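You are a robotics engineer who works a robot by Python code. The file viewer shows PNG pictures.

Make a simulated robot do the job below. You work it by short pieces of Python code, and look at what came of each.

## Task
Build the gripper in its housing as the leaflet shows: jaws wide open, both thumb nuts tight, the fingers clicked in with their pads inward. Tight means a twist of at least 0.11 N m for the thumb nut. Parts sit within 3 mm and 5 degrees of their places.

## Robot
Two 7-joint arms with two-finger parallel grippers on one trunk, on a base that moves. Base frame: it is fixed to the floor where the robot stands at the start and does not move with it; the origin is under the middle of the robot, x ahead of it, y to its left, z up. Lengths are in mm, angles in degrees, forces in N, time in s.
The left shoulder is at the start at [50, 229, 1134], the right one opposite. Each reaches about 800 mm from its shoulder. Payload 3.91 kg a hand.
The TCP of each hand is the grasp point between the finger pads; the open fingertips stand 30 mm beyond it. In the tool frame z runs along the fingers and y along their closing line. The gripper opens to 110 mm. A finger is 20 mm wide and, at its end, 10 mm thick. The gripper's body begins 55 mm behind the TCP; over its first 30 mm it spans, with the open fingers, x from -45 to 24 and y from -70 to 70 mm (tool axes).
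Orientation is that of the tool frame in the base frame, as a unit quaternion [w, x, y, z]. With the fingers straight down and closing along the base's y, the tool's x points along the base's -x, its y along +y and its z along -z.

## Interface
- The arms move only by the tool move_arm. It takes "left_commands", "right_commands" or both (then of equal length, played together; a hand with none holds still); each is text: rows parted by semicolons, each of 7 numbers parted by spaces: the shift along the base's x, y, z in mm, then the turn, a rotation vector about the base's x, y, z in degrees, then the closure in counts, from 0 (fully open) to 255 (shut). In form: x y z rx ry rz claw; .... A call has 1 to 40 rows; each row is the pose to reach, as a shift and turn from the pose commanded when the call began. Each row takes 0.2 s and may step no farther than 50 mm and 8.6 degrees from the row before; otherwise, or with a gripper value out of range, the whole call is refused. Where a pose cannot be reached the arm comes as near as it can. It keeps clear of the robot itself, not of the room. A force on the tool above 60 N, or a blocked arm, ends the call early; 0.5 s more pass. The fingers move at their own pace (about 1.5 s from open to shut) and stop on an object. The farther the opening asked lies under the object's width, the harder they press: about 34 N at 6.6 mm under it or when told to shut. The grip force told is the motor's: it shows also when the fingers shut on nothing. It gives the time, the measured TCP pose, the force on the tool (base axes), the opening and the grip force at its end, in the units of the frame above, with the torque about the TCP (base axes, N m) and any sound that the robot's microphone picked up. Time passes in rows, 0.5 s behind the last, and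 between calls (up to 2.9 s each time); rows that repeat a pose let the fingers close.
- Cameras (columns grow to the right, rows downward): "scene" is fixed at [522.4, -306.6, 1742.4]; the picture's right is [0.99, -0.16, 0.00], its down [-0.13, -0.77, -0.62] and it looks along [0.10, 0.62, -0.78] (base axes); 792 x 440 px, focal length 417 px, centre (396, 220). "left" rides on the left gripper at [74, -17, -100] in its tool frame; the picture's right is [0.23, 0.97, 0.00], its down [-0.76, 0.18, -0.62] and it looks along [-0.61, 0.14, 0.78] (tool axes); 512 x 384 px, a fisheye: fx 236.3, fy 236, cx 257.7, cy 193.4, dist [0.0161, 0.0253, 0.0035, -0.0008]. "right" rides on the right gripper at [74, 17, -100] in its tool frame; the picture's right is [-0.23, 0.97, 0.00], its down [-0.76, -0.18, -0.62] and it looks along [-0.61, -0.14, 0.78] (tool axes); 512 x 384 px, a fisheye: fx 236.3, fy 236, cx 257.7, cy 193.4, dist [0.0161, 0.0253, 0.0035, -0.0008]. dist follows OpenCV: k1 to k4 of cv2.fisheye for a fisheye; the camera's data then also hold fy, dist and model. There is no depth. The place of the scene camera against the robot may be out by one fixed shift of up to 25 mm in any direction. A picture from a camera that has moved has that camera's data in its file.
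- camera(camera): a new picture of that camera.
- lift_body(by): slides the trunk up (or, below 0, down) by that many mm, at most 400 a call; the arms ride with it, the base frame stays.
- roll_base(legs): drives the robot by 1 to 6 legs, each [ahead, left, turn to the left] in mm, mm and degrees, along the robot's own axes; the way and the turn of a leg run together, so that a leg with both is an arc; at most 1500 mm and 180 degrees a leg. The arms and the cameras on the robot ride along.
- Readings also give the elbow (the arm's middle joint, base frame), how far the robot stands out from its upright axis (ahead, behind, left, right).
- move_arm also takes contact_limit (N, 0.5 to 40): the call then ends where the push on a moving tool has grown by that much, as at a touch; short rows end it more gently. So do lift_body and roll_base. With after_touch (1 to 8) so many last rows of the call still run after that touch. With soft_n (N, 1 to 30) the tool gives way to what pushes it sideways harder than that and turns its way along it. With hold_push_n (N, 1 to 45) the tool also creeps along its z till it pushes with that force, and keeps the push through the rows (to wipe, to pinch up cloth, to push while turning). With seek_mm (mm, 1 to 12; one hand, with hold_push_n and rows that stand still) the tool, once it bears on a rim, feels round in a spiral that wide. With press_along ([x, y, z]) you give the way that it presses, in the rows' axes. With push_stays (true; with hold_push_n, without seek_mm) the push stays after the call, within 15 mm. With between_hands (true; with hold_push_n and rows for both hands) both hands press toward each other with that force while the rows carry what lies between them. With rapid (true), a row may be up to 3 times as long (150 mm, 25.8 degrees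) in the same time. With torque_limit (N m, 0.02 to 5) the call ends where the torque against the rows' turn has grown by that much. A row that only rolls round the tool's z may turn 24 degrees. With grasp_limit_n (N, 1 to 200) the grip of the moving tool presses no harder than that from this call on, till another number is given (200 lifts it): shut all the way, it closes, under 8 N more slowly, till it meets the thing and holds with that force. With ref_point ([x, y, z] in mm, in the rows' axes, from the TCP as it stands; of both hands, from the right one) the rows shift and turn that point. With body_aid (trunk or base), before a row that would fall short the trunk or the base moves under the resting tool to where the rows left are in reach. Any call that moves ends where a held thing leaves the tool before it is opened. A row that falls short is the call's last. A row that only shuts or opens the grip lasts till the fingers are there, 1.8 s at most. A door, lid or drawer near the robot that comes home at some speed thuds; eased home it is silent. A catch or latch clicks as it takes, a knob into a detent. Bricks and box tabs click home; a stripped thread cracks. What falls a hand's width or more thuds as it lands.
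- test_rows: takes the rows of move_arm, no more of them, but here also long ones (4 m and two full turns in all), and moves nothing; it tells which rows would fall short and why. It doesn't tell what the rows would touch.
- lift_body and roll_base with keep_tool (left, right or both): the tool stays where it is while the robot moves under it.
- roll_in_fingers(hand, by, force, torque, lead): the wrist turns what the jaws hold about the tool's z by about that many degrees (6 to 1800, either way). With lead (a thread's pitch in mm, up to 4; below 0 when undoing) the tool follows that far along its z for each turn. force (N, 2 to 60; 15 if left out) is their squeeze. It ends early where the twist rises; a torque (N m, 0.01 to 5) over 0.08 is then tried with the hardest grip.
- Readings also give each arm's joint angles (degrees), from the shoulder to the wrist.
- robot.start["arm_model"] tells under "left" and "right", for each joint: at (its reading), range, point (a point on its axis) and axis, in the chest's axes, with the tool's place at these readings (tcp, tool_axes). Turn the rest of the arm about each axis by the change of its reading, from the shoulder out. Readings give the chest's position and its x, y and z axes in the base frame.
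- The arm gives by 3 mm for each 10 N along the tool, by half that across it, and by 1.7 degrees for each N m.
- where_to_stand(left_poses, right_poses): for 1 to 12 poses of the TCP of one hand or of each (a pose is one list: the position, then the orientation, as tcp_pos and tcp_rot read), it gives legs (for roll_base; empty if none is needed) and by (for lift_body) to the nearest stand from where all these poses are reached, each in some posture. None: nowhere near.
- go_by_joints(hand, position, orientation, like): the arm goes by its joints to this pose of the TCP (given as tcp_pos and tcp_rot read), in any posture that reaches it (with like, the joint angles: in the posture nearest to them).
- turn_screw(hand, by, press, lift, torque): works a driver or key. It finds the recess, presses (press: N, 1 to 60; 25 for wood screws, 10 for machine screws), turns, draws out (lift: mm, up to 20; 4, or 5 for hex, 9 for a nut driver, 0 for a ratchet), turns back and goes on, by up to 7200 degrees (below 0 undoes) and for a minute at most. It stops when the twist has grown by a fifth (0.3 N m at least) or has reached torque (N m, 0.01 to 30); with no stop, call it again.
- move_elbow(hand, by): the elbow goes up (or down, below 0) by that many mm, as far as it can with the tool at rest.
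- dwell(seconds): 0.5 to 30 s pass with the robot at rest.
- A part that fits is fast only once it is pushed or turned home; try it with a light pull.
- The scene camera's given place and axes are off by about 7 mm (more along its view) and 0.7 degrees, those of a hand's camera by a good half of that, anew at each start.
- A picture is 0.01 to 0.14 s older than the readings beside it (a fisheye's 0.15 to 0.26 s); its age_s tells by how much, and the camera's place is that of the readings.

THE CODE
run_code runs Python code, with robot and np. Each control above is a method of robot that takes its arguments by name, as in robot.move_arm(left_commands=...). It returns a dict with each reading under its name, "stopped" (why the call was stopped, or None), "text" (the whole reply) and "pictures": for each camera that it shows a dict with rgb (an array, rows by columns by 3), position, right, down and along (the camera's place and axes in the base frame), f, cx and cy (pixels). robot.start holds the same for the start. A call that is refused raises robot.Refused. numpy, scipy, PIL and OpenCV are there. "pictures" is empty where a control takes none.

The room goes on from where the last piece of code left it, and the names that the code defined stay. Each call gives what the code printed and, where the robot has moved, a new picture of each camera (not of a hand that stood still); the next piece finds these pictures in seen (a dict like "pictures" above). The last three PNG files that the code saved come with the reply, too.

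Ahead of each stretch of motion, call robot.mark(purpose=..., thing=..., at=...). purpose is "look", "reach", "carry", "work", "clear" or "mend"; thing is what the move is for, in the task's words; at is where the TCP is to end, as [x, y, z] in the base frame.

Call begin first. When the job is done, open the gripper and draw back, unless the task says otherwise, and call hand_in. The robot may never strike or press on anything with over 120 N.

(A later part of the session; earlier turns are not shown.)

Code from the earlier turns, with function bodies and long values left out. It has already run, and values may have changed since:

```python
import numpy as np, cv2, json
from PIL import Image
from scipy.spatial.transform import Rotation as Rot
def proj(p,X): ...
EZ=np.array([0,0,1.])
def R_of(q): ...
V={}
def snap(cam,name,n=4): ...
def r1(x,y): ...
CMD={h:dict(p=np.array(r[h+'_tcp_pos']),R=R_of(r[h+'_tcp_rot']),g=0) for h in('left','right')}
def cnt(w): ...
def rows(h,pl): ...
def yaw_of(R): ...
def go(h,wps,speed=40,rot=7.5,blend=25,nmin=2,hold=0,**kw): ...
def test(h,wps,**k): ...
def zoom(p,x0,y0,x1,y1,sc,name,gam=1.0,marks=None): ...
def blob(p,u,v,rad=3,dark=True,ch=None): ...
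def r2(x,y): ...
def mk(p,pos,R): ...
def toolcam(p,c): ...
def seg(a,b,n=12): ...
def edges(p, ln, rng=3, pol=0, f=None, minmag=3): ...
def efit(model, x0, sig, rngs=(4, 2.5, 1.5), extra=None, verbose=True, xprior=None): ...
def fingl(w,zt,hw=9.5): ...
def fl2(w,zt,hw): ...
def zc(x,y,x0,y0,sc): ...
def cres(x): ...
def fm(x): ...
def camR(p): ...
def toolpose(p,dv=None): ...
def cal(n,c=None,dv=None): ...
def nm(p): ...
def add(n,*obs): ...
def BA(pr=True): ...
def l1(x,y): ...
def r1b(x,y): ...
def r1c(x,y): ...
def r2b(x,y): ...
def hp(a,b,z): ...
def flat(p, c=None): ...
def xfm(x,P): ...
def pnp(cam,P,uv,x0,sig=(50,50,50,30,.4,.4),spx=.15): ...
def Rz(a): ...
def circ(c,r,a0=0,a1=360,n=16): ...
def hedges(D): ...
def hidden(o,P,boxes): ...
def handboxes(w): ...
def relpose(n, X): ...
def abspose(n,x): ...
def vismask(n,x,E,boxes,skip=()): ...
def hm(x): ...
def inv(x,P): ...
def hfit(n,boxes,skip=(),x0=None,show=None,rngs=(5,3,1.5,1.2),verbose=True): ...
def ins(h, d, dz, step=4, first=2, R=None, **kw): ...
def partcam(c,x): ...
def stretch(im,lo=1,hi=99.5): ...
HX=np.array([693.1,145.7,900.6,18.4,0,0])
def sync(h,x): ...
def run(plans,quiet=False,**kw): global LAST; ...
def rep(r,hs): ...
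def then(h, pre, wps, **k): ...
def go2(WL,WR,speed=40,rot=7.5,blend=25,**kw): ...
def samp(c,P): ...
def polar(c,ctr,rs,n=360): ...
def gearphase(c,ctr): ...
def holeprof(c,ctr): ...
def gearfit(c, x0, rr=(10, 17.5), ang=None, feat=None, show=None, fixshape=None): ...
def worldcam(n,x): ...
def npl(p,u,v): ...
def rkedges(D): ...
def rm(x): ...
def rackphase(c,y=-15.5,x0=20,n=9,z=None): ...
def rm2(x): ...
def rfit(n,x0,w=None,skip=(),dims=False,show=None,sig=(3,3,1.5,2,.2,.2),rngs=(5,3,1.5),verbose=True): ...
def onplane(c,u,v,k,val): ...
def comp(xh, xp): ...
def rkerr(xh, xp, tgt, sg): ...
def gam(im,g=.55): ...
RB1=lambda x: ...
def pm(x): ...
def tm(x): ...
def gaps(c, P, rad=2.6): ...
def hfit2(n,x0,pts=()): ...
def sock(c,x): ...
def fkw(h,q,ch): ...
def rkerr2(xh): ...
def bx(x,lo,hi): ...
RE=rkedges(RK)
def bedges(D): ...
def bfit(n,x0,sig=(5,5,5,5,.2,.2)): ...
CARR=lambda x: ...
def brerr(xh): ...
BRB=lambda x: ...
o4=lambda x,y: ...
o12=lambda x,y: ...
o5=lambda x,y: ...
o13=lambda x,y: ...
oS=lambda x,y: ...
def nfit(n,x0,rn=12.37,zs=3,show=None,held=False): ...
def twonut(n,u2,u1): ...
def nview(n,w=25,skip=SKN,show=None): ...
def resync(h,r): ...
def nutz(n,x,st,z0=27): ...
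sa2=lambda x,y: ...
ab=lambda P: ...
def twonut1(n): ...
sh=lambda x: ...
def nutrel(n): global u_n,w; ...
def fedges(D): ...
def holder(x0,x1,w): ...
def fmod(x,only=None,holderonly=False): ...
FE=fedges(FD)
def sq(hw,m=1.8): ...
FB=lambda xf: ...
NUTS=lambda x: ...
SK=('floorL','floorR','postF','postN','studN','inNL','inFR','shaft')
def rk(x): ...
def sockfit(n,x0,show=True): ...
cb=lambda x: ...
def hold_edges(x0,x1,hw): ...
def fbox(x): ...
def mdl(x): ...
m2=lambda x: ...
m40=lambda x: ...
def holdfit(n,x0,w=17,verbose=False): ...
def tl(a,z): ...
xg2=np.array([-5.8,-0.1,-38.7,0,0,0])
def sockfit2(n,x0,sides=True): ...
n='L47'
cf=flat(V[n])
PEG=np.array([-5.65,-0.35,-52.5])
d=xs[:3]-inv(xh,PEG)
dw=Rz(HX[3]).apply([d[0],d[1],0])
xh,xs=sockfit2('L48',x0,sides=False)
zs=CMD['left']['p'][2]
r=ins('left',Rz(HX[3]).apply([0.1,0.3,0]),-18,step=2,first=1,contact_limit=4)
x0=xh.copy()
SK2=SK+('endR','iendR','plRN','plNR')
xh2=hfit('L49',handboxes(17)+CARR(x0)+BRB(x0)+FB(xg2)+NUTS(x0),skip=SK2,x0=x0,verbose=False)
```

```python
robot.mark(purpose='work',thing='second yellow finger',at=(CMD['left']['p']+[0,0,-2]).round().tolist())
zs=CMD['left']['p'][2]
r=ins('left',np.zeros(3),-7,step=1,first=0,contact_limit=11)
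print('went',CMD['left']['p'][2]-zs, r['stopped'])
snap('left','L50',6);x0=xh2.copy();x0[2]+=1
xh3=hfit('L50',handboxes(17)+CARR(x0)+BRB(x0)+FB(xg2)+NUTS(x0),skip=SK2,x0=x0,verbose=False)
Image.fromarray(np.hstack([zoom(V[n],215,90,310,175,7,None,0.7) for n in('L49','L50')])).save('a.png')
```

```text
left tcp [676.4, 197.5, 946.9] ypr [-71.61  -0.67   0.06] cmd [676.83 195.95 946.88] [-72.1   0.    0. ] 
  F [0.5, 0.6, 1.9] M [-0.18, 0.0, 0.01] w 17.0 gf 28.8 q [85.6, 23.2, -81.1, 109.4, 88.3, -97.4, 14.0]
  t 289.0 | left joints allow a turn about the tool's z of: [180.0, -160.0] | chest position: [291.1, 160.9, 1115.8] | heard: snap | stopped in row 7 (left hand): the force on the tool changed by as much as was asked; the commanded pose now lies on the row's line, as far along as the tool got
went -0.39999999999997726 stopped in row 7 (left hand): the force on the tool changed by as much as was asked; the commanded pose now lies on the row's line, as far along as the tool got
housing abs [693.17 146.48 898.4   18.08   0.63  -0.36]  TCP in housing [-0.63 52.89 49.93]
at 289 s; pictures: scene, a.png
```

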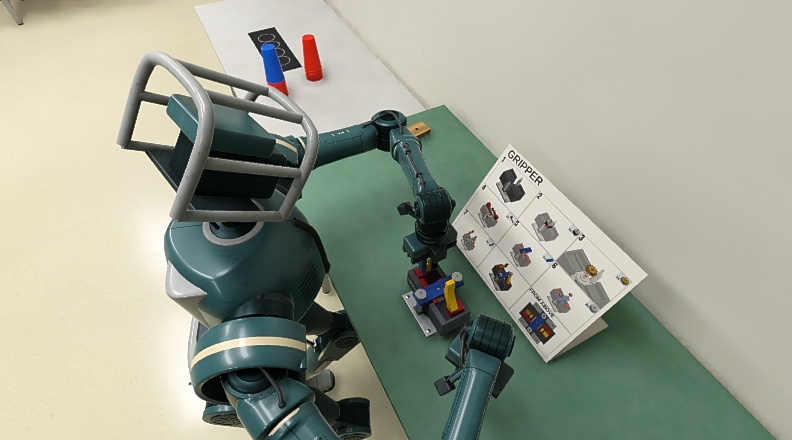

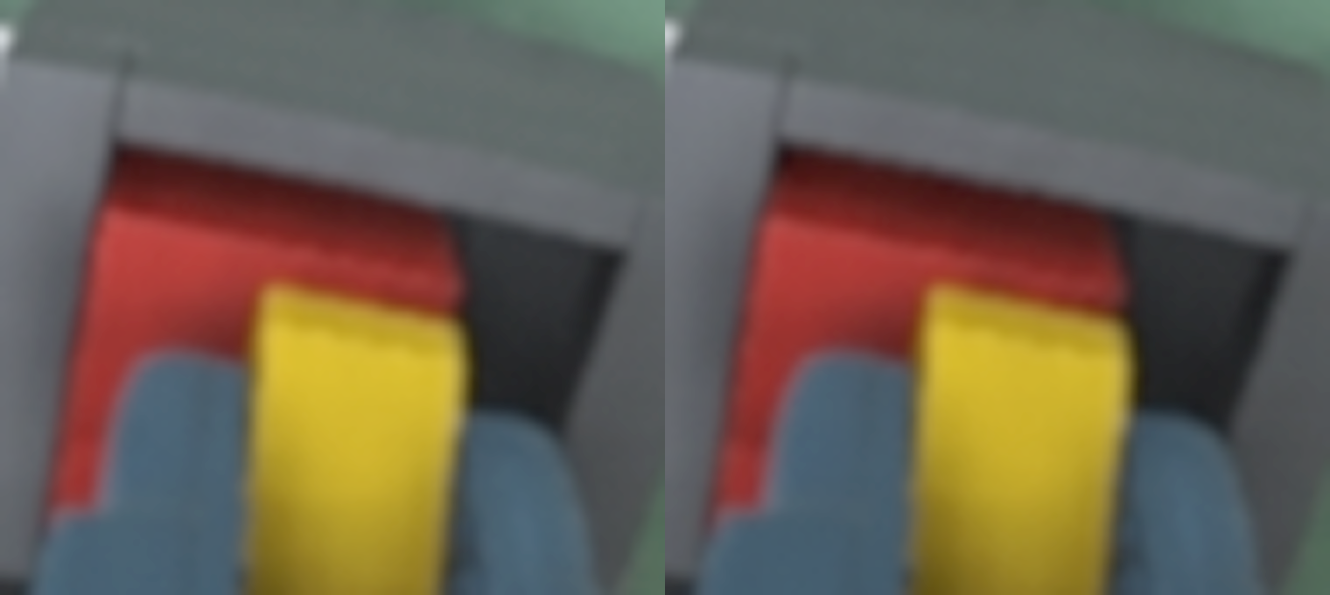

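```python
robot.mark(purpose='work',thing='second yellow finger',at=(CMD['left']['p']+[0,0,3]).round().tolist())
c=CMD['left'];p0=c['p'].copy()
pl=[(p0+EZ*z,c['R'],c['g']) for z in(1,2,3,3,3,3)]
r=run({'left':pl},contact_limit=9)
snap('left','L51',6);x0=xh3.copy();x0[2]-=1
xh4=hfit('L51',handboxes(17)+CARR(x0)+BRB(x0)+FB(xg2)+NUTS(x0),skip=SK2,x0=x0,verbose=False)
cf=flat(V['L51']);xs=efit(lambda x:[(cf,xfm(xh4,xfm(rk(x),RE['cb'])))],[-.6,58.5,11.5,-90],[.05,2,.2,.4])
Image.fromarray(np.hstack([zoom(V[n],215,90,310,175,7,None,0.7) for n in('L50','L51')])).save('a.png')
```

```text
left tcp [677.0, 196.2, 948.6] ypr [-71.7   -0.24   0.45] cmd [676.83 195.95 949.88] [-72.1   0.    0. ] 
  F [3.3, -0.5, -4.5] M [-0.16, -0.22, 0.21] w 17.0 gf 27.8 q [85.9, 22.8, -81.3, 109.4, 88.3, -97.8, 14.2]
  t 290.3 | left_mean force: [2.57, -0.91, -4.53] | right_mean force: [-0.29, 0.09, -0.34] | left joints allow a turn about the tool's z of: [180.0, -160.0] | chest position: [291.7, 160.8, 1115.9]
housing abs [692.6  146.3  898.18  18.11   0.57   0.03]  TCP in housing [-0.98 52.69 50.71]
x [ -0.6   58.16  11.5  -89.82] 
sd [0.05 0.17 0.2  0.37] 
res [(-0.04, 11)]
at 290 s; pictures: scene, a.png
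```

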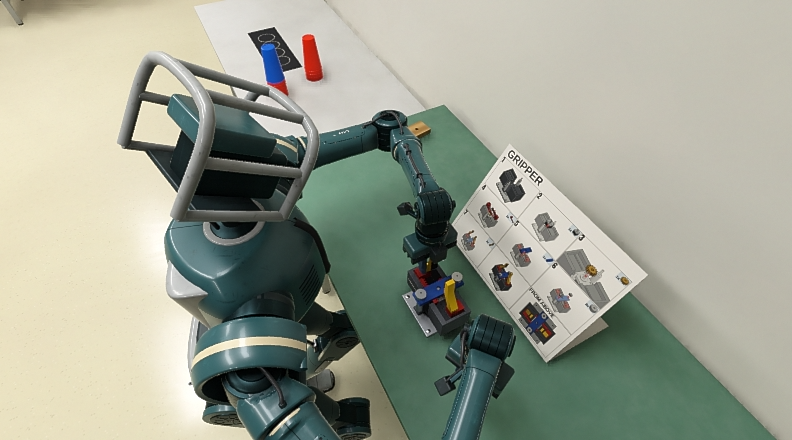

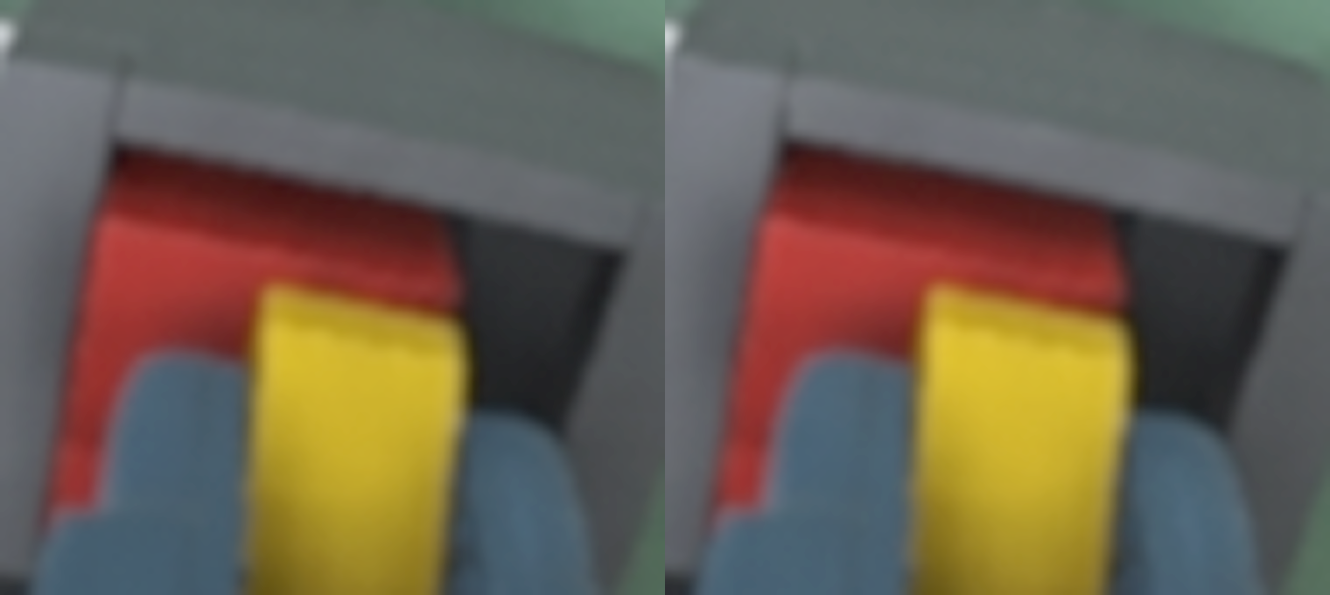

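```python
c=CMD['left'];p1=c['p']+[0,0,-3.2]+Rz(HX[3]).apply([0.3,0.2,0])
pU=p1+Rz(HX[3]).apply([0,-15,135])
robot.mark(purpose='clear',thing='second yellow finger',at=pU.round().tolist())
pre=[(p1,c['R'],c['g']),(p1,c['R'],cnt(36))]
pl=then('left',pre,[(p1+[0,0,75],None,45),(pU,None,70)],speed=25)
print(robot.test_rows(left_commands=rows('left',pl))['text'])
r=run({'left':pl})
snap('left','L52',6);snap('right','R46',8);snap('scene','S5',8)
zoom(V['L52'],185,65,335,240,7,'a.png',0.7);zoom(V['S5'],390,235,490,345,10,'b.png',0.8);zoom(V['R46'],350,130,512,310,6,'c.png',0.7);
```

```text
every row is in reach
left tcp [680.2, 183.3, 1082.6] ypr [-71.77   0.39   0.14] cmd [ 681.79  182.   1081.68] [-72.1   0.    0. ] 
  F [0.6, 0.3, -0.4] M [0.02, 0.02, -0.02] w 69.9 gf 0.1 q [107.6, 18.8, -81.6, 98.8, 108.9, -101.3, 11.1]
  t 292.9 | left joints allow a turn about the tool's z of: [180.0, -200.0] | chest position: [291.9, 160.1, 1117.2]
at 293 s; pictures: scene, left, a.png, b.png, c.png
```

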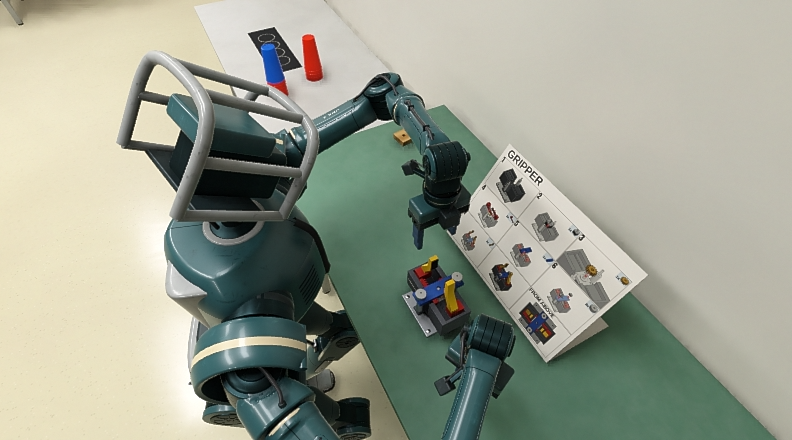

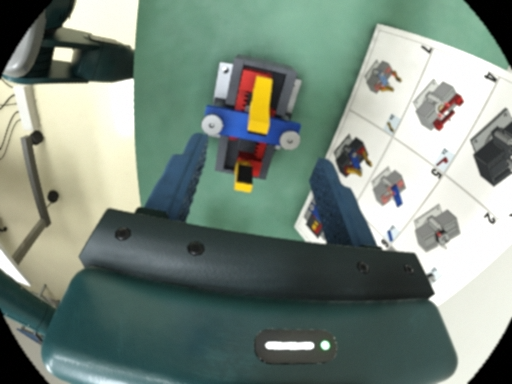

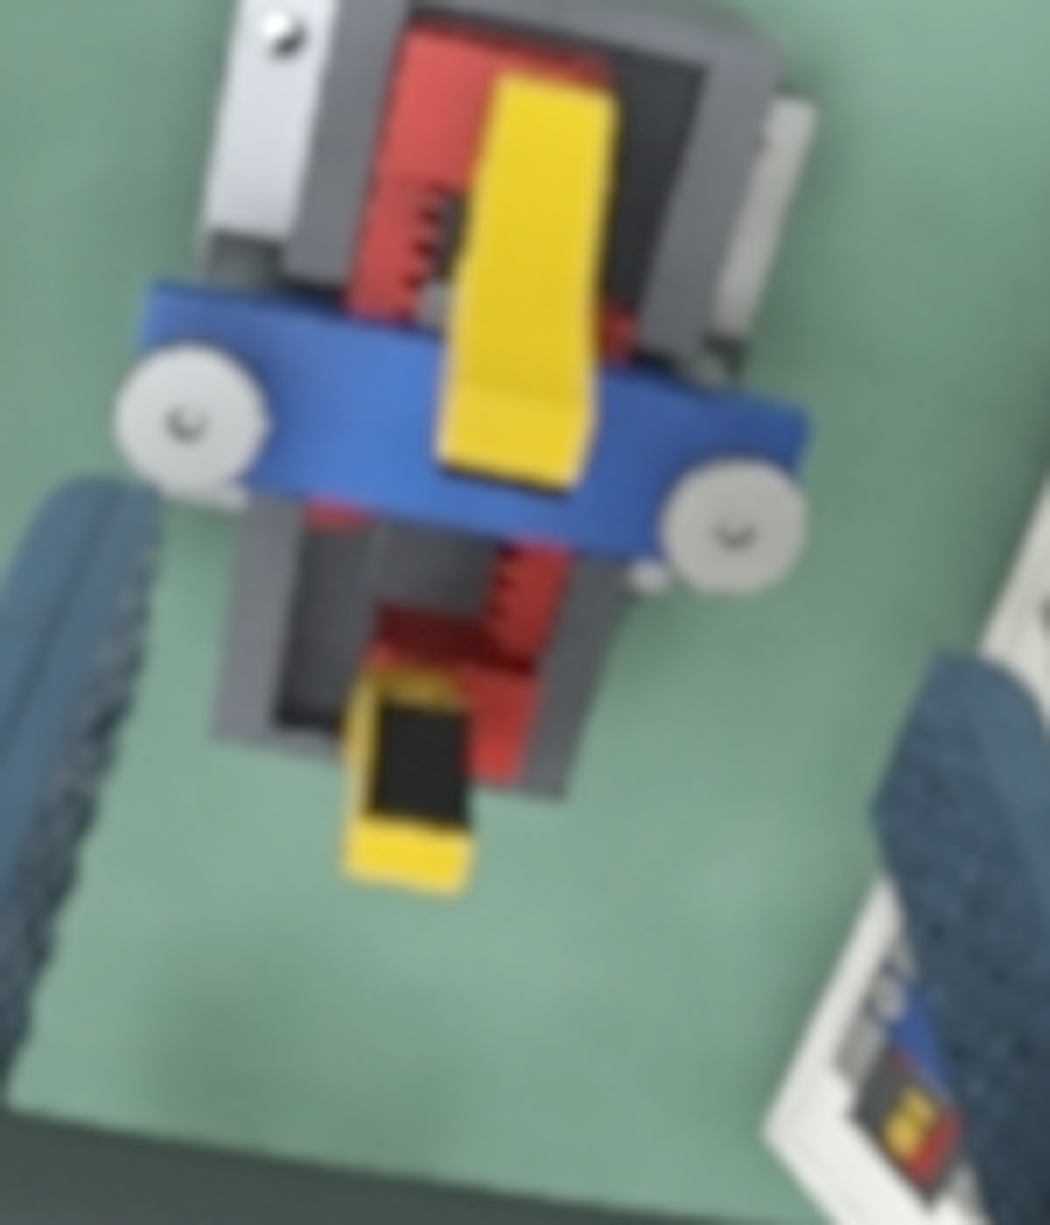

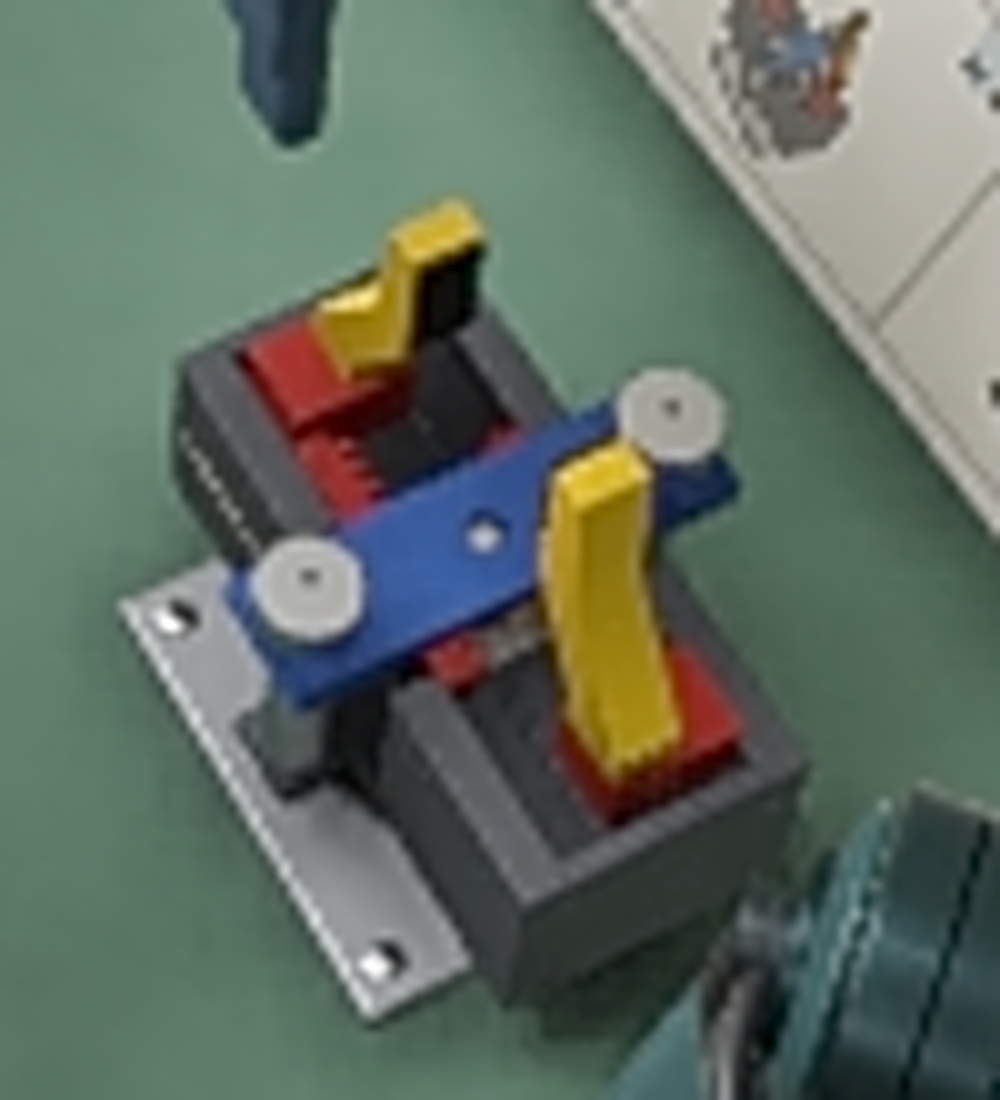

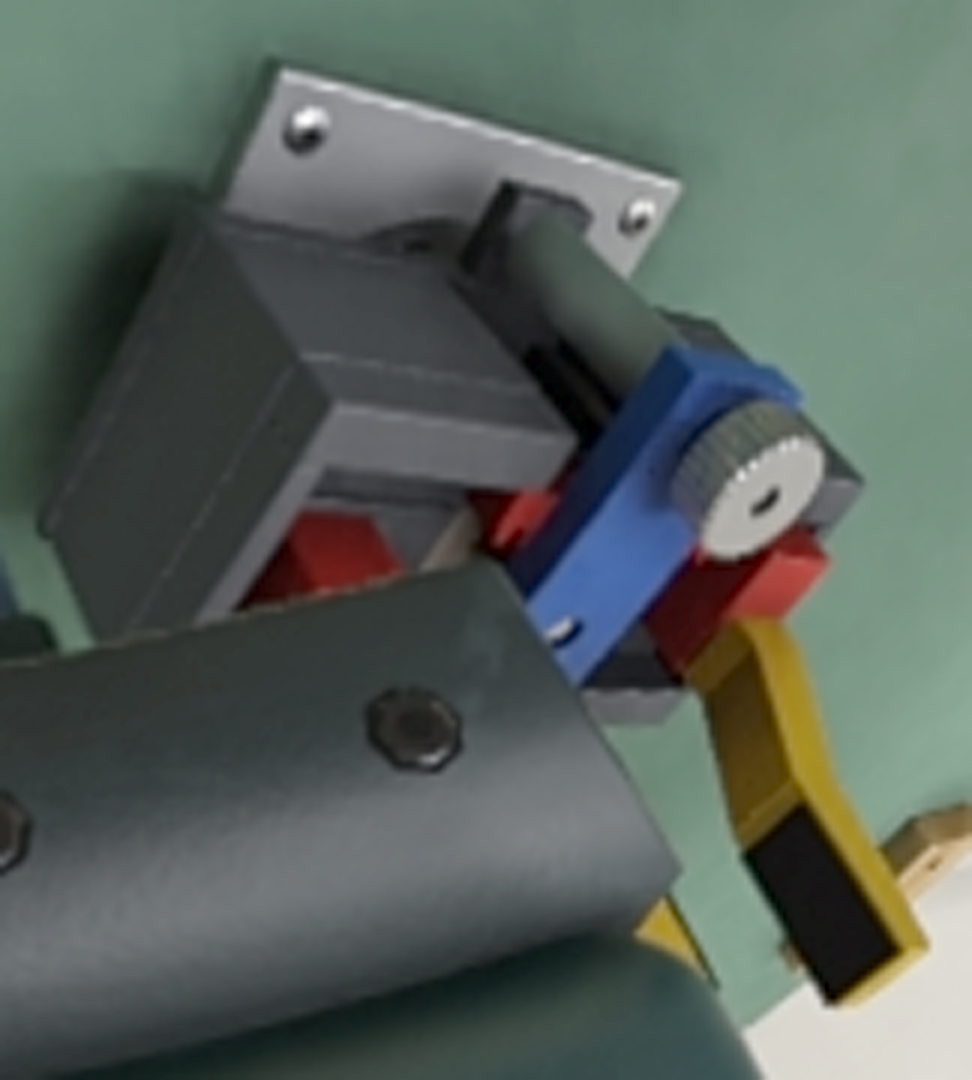

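```python
robot.dwell(seconds=0.5)
n='L53';snap('left',n,8);cf=flat(V[n]);x0=relpose(n,HX+np.array([-.3,1.0,-2.5,-.2,.55,0]))
fb=[bx(x0,[-10,-68,10],[10,-25,89]),bx(x0,[-10,25,10],[10,68,89])]
xh=hfit(n,handboxes(70)+CARR(x0)+BRB(x0)+fb+NUTS(x0),skip=SK,x0=x0);hc=partcam(cf,xh)
EL=[RE['cb'],RE['co']];ER=[seg([12,-23,0],[12,6,0],12),RE['co'],seg([-12,-23,0],[-12,-17,0],4)]
xl=efit(lambda x:[(hc,xfm(rk(x),e)) for e in EL],[-.5,58.5,9.8,-90],[2,2,.3,1.5])
xr_=efit(lambda x:[(hc,xfm(rk(x),e)) for e in ER],[-.5,-58.5,9.8,90],[2,2,.3,1.5])
top=lambda x:[xfm(x,FE[k]) for k in('tb','tf','tL','tR')]
tl_=efit(lambda x:[(hc,e) for e in top(rk(x))],xl,[3,3,.05,1.5]);tr_=efit(lambda x:[(hc,e) for e in top(rk(x))],xr_,[3,3,.05,1.5])
zoom(hc,190,45,320,205,8,'a.png',0.7,[cb(rk(xl))[0],cb(rk(xr_))[0]]+top(np.array([0,58.3,10,-90,0,0]))+top(np.array([0,-58.3,10,90,0,0])))
Image.fromarray(np.vstack([V['S0']['rgb'],V['S5']['rgb']])).resize((1188,1320)).save('b.png')
zoom(V['L32'],320,95,460,265,7,'c.png',0.8);
```

```text
x [  40.31   -1.26 -185.02   90.01    0.73   -0.34] 
sd [0.14 0.09 0.44 0.09 0.14 0.15] 
res [(0.01, 15), (0.06, 12), (0.1, 14), (0.25, 12), (-0.2, 4), (-0.4, 14), (0.09, 5), (-0.2, 8), (0.0, 4), (-0.1, 14), (0.0, 13), (0.0, 12), (-0.01, 12), (0.35, 6), (-0.1, 4)]
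['endL', 'iendL', 'outFL', 'inFL', 'gapFL', 'outNL', 'gapNL', 'endR', 'iendR', 'outFR', 'outNR', 'inNR', 'plNL', 'plLN', 'plRN']
housing abs [691.81 146.99 897.66  18.35   0.6   -0.02]  TCP in housing [ -1.09  39.2  185.26]
x [  0.4   57.32   9.8  -90.68] 
sd [0.17 0.33 0.3  0.96] 
res [(0.04, 10), (0.01, 12)]
x [ -0.08 -58.67   9.82  90.87] 
sd [0.21 0.4  0.3  1.03] 
res [(-0.15, 12), (-0.0, 12), (0.86, 4)]
x [  0.43  59.39   9.81 -90.61] 
sd [0.55 0.16 0.05 1.14] 
res [(0.34, 8), (-0.31, 8), (0.11, 5), (-1.4, 4)]
x [ -0.53 -60.85   9.82  90.77] 
sd [0.59 0.23 0.05 1.24] 
res [(0.42, 8), (-0.28, 8), (0.49, 5), (-0.41, 5)]
at 293 s; pictures: scene, a.png, b.png, c.png
```

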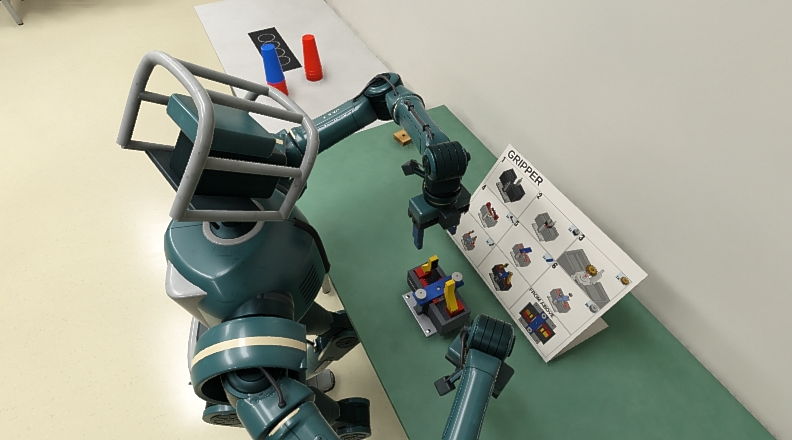

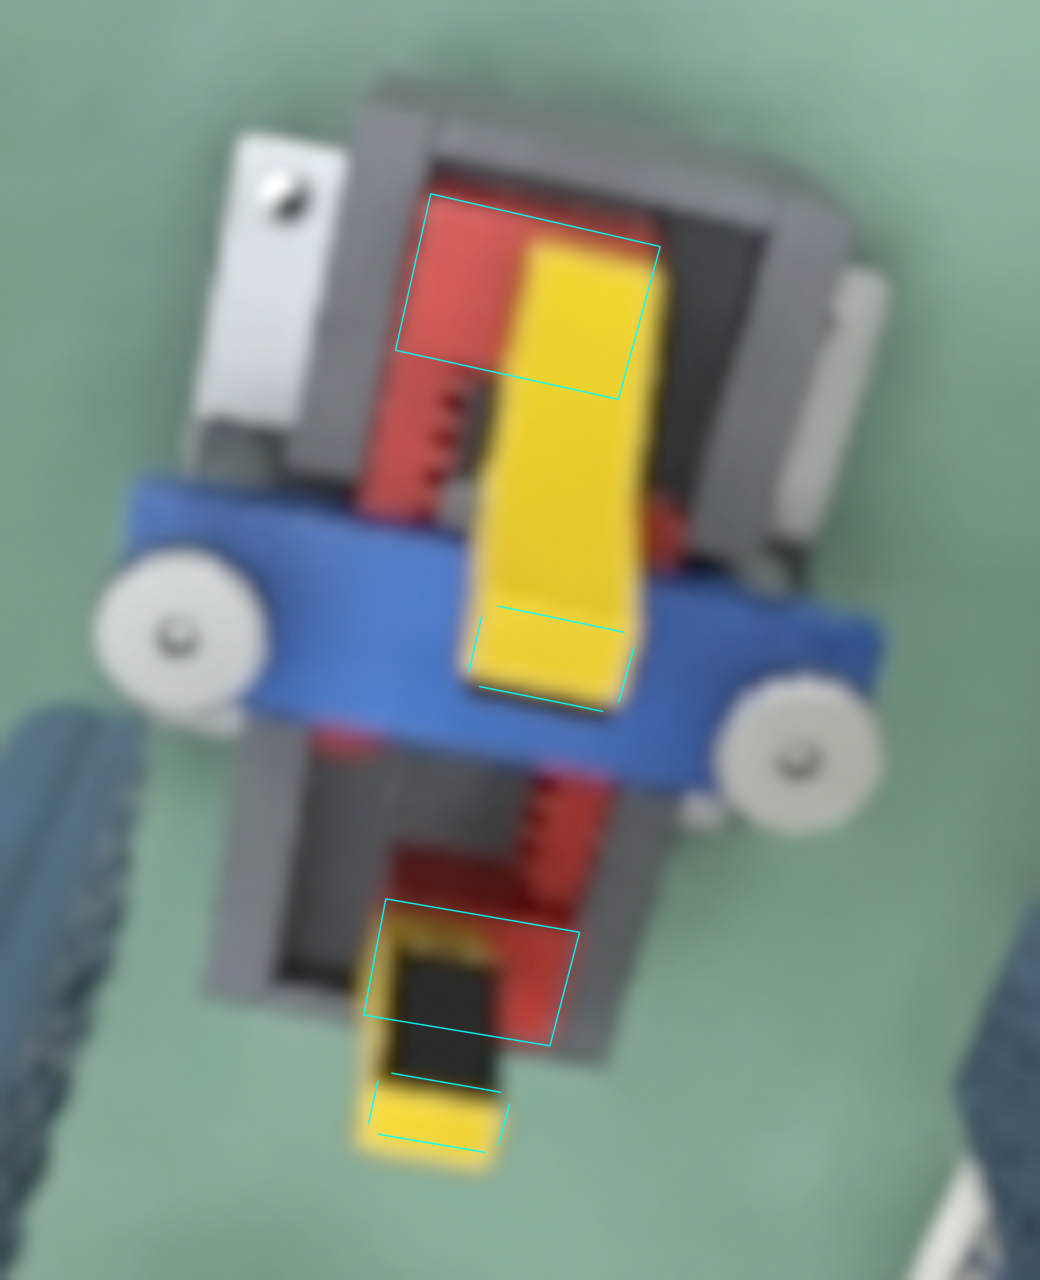

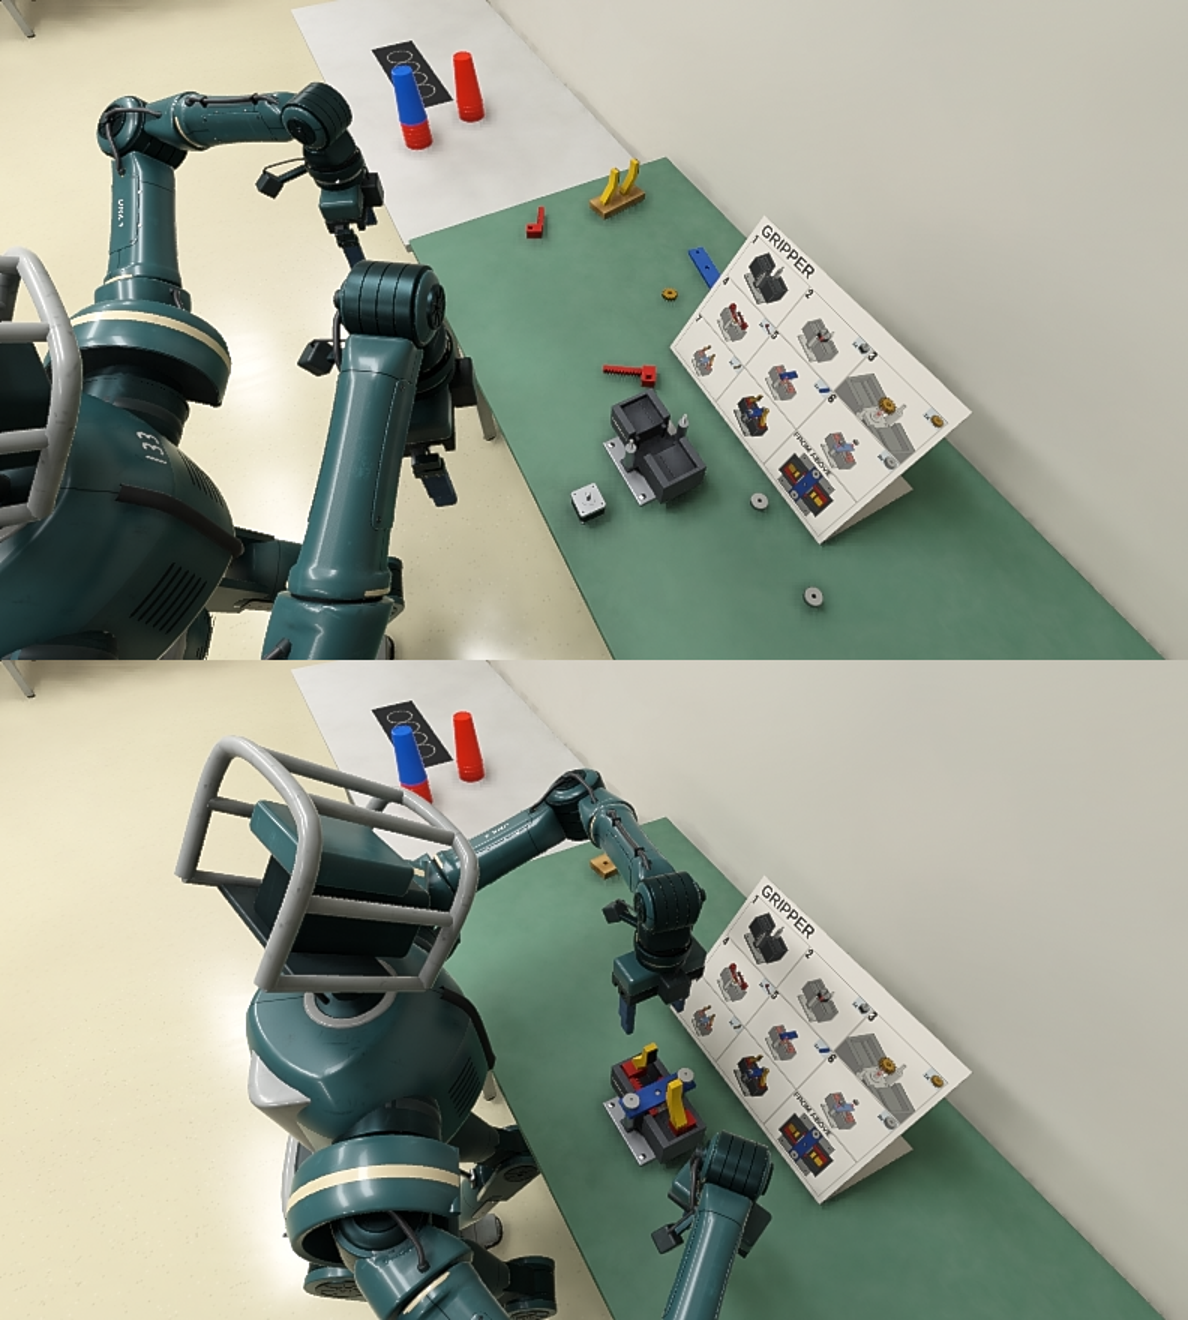

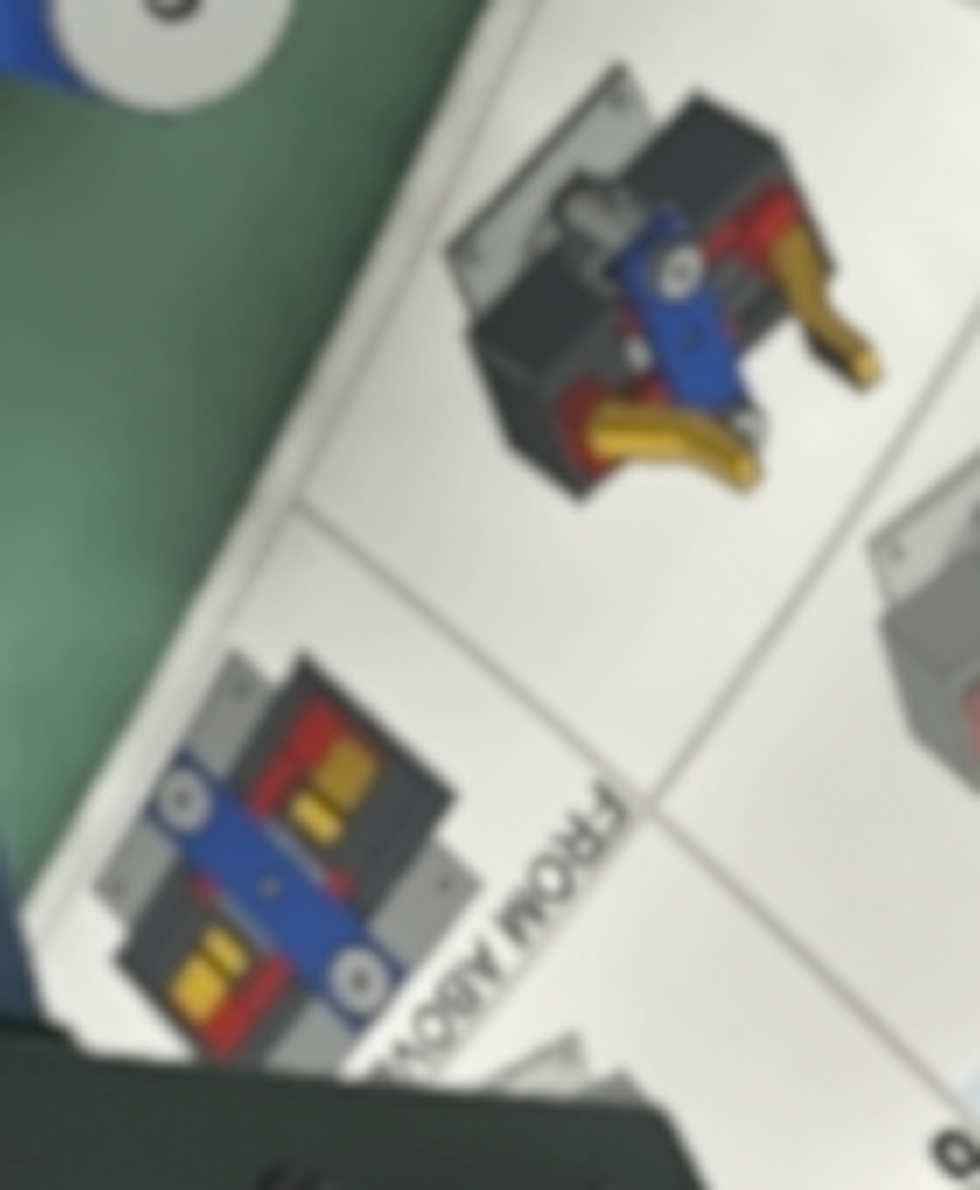

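```python
p=V['L32'];K=np.array([[p['f'],0,p['cx']],[0,p['fy'],p['cy']],[0,0,1]]);Dd=np.array(p['dist'],float)
zp=np.array([[304,652],[457,797],[115,965],[184,799],[358,980],[270,887]],float)
hb=np.array([[-38.16,79.76],[38.16,79.76],[-38.16,-79.76],[-48,0],[48,0],[0,0]],float)
px=(zp+.5)/7-.5+[320,95];un=cv2.fisheye.undistortPoints(px[None],K,Dd)[0]
Hm,_=cv2.findHomography(hb,un)
print('resid mm',(cv2.perspectiveTransform(un[None],np.linalg.inv(Hm))[0]-hb).round(1).tolist())
s=6;B_,A_=np.meshgrid(np.arange(90,-90,-1/s),np.arange(45,-45,-1/s))
q=cv2.perspectiveTransform(np.dstack([A_,B_]).reshape(1,-1,2),Hm);uv=cv2.fisheye.distortPoints(q,K,Dd).reshape(*A_.shape,2).astype(np.float32)
im1=cv2.remap(p['rgb'],uv[...,0],uv[...,1],cv2.INTER_CUBIC)
uv=proj(hc,np.dstack([A_,B_,A_*0+9.8])).astype(np.float32);im2=cv2.remap(hc['rgb'],uv[...,0],uv[...,1],cv2.INTER_CUBIC)
for nm,im in(('leaflet',im1),('built',im2)):
    for a in(-19,19):
        row=im[int((45-a-2)*s):int((45-a+2)*s)].astype(float).mean(0);red=row[:,0]-row[:,1]
        th=0.5*np.percentile(red,90);i=np.where(np.diff((red>th)*1))[0];print(nm,a,B_[0,i].round(1))
im=np.vstack([im1,im2])
for b in(70.3,-70.3,79.76,-79.76): u=int((90-b)*s);cv2.line(im,(u,0),(u,im.shape[0]),(0,255,255),1)
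Image.fromarray(im).save('a.png')
```

```text
resid mm [[0.6, -0.1], [0.2, -0.0], [1.2, 0.1], [-1.2, -0.0], [-0.0, -0.1], [-0.7, 0.1]]
leaflet -19 [70.8 20. ]
leaflet 19 [ 24.7  19.2 -19.2 -70.8]
built -19 [70.8 20.7]
built 19 [ 29.5  22.2 -17.3 -70.7]
at 293 s; pictures: a.png
```

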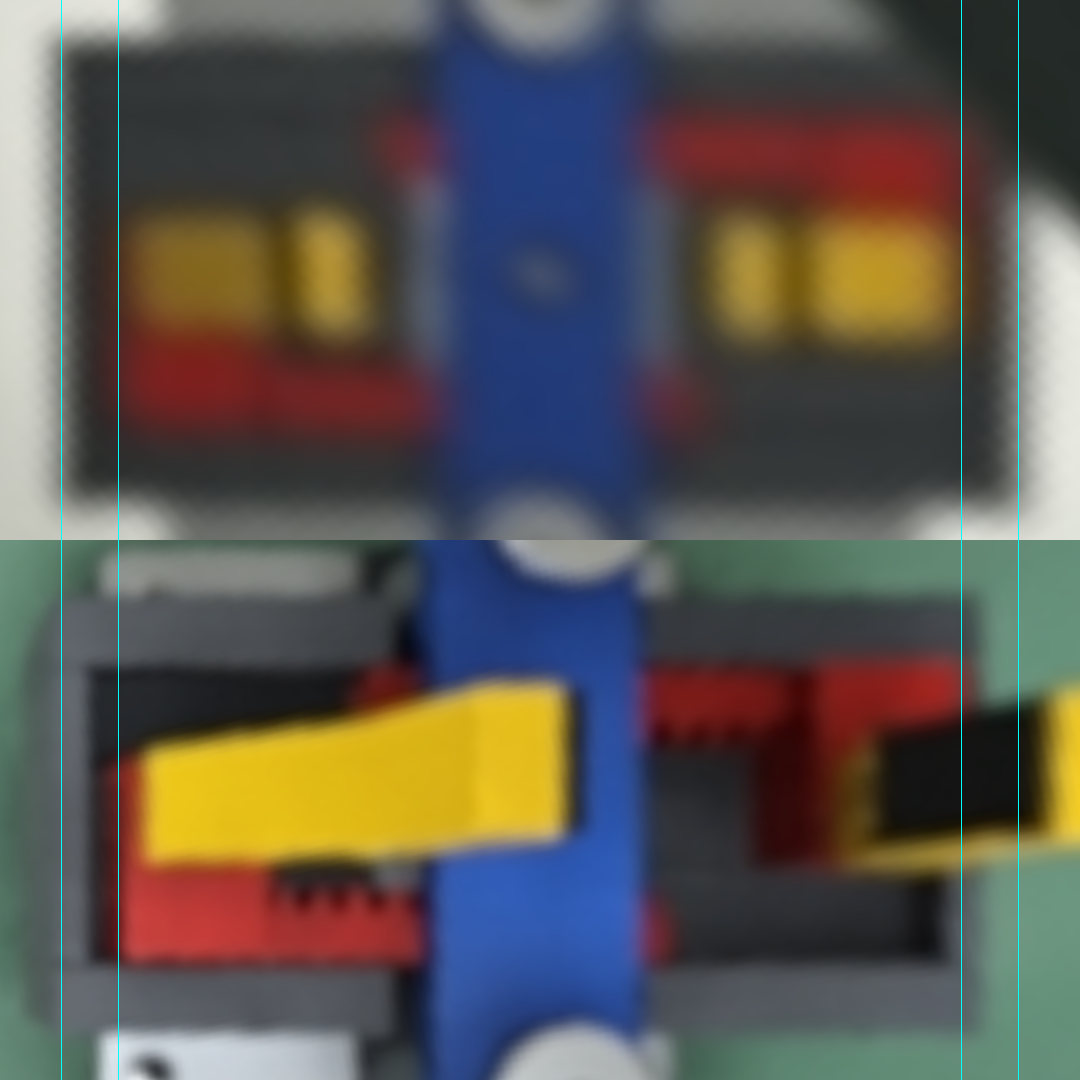

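Request:
hand_in()

```text
Handed in.
```

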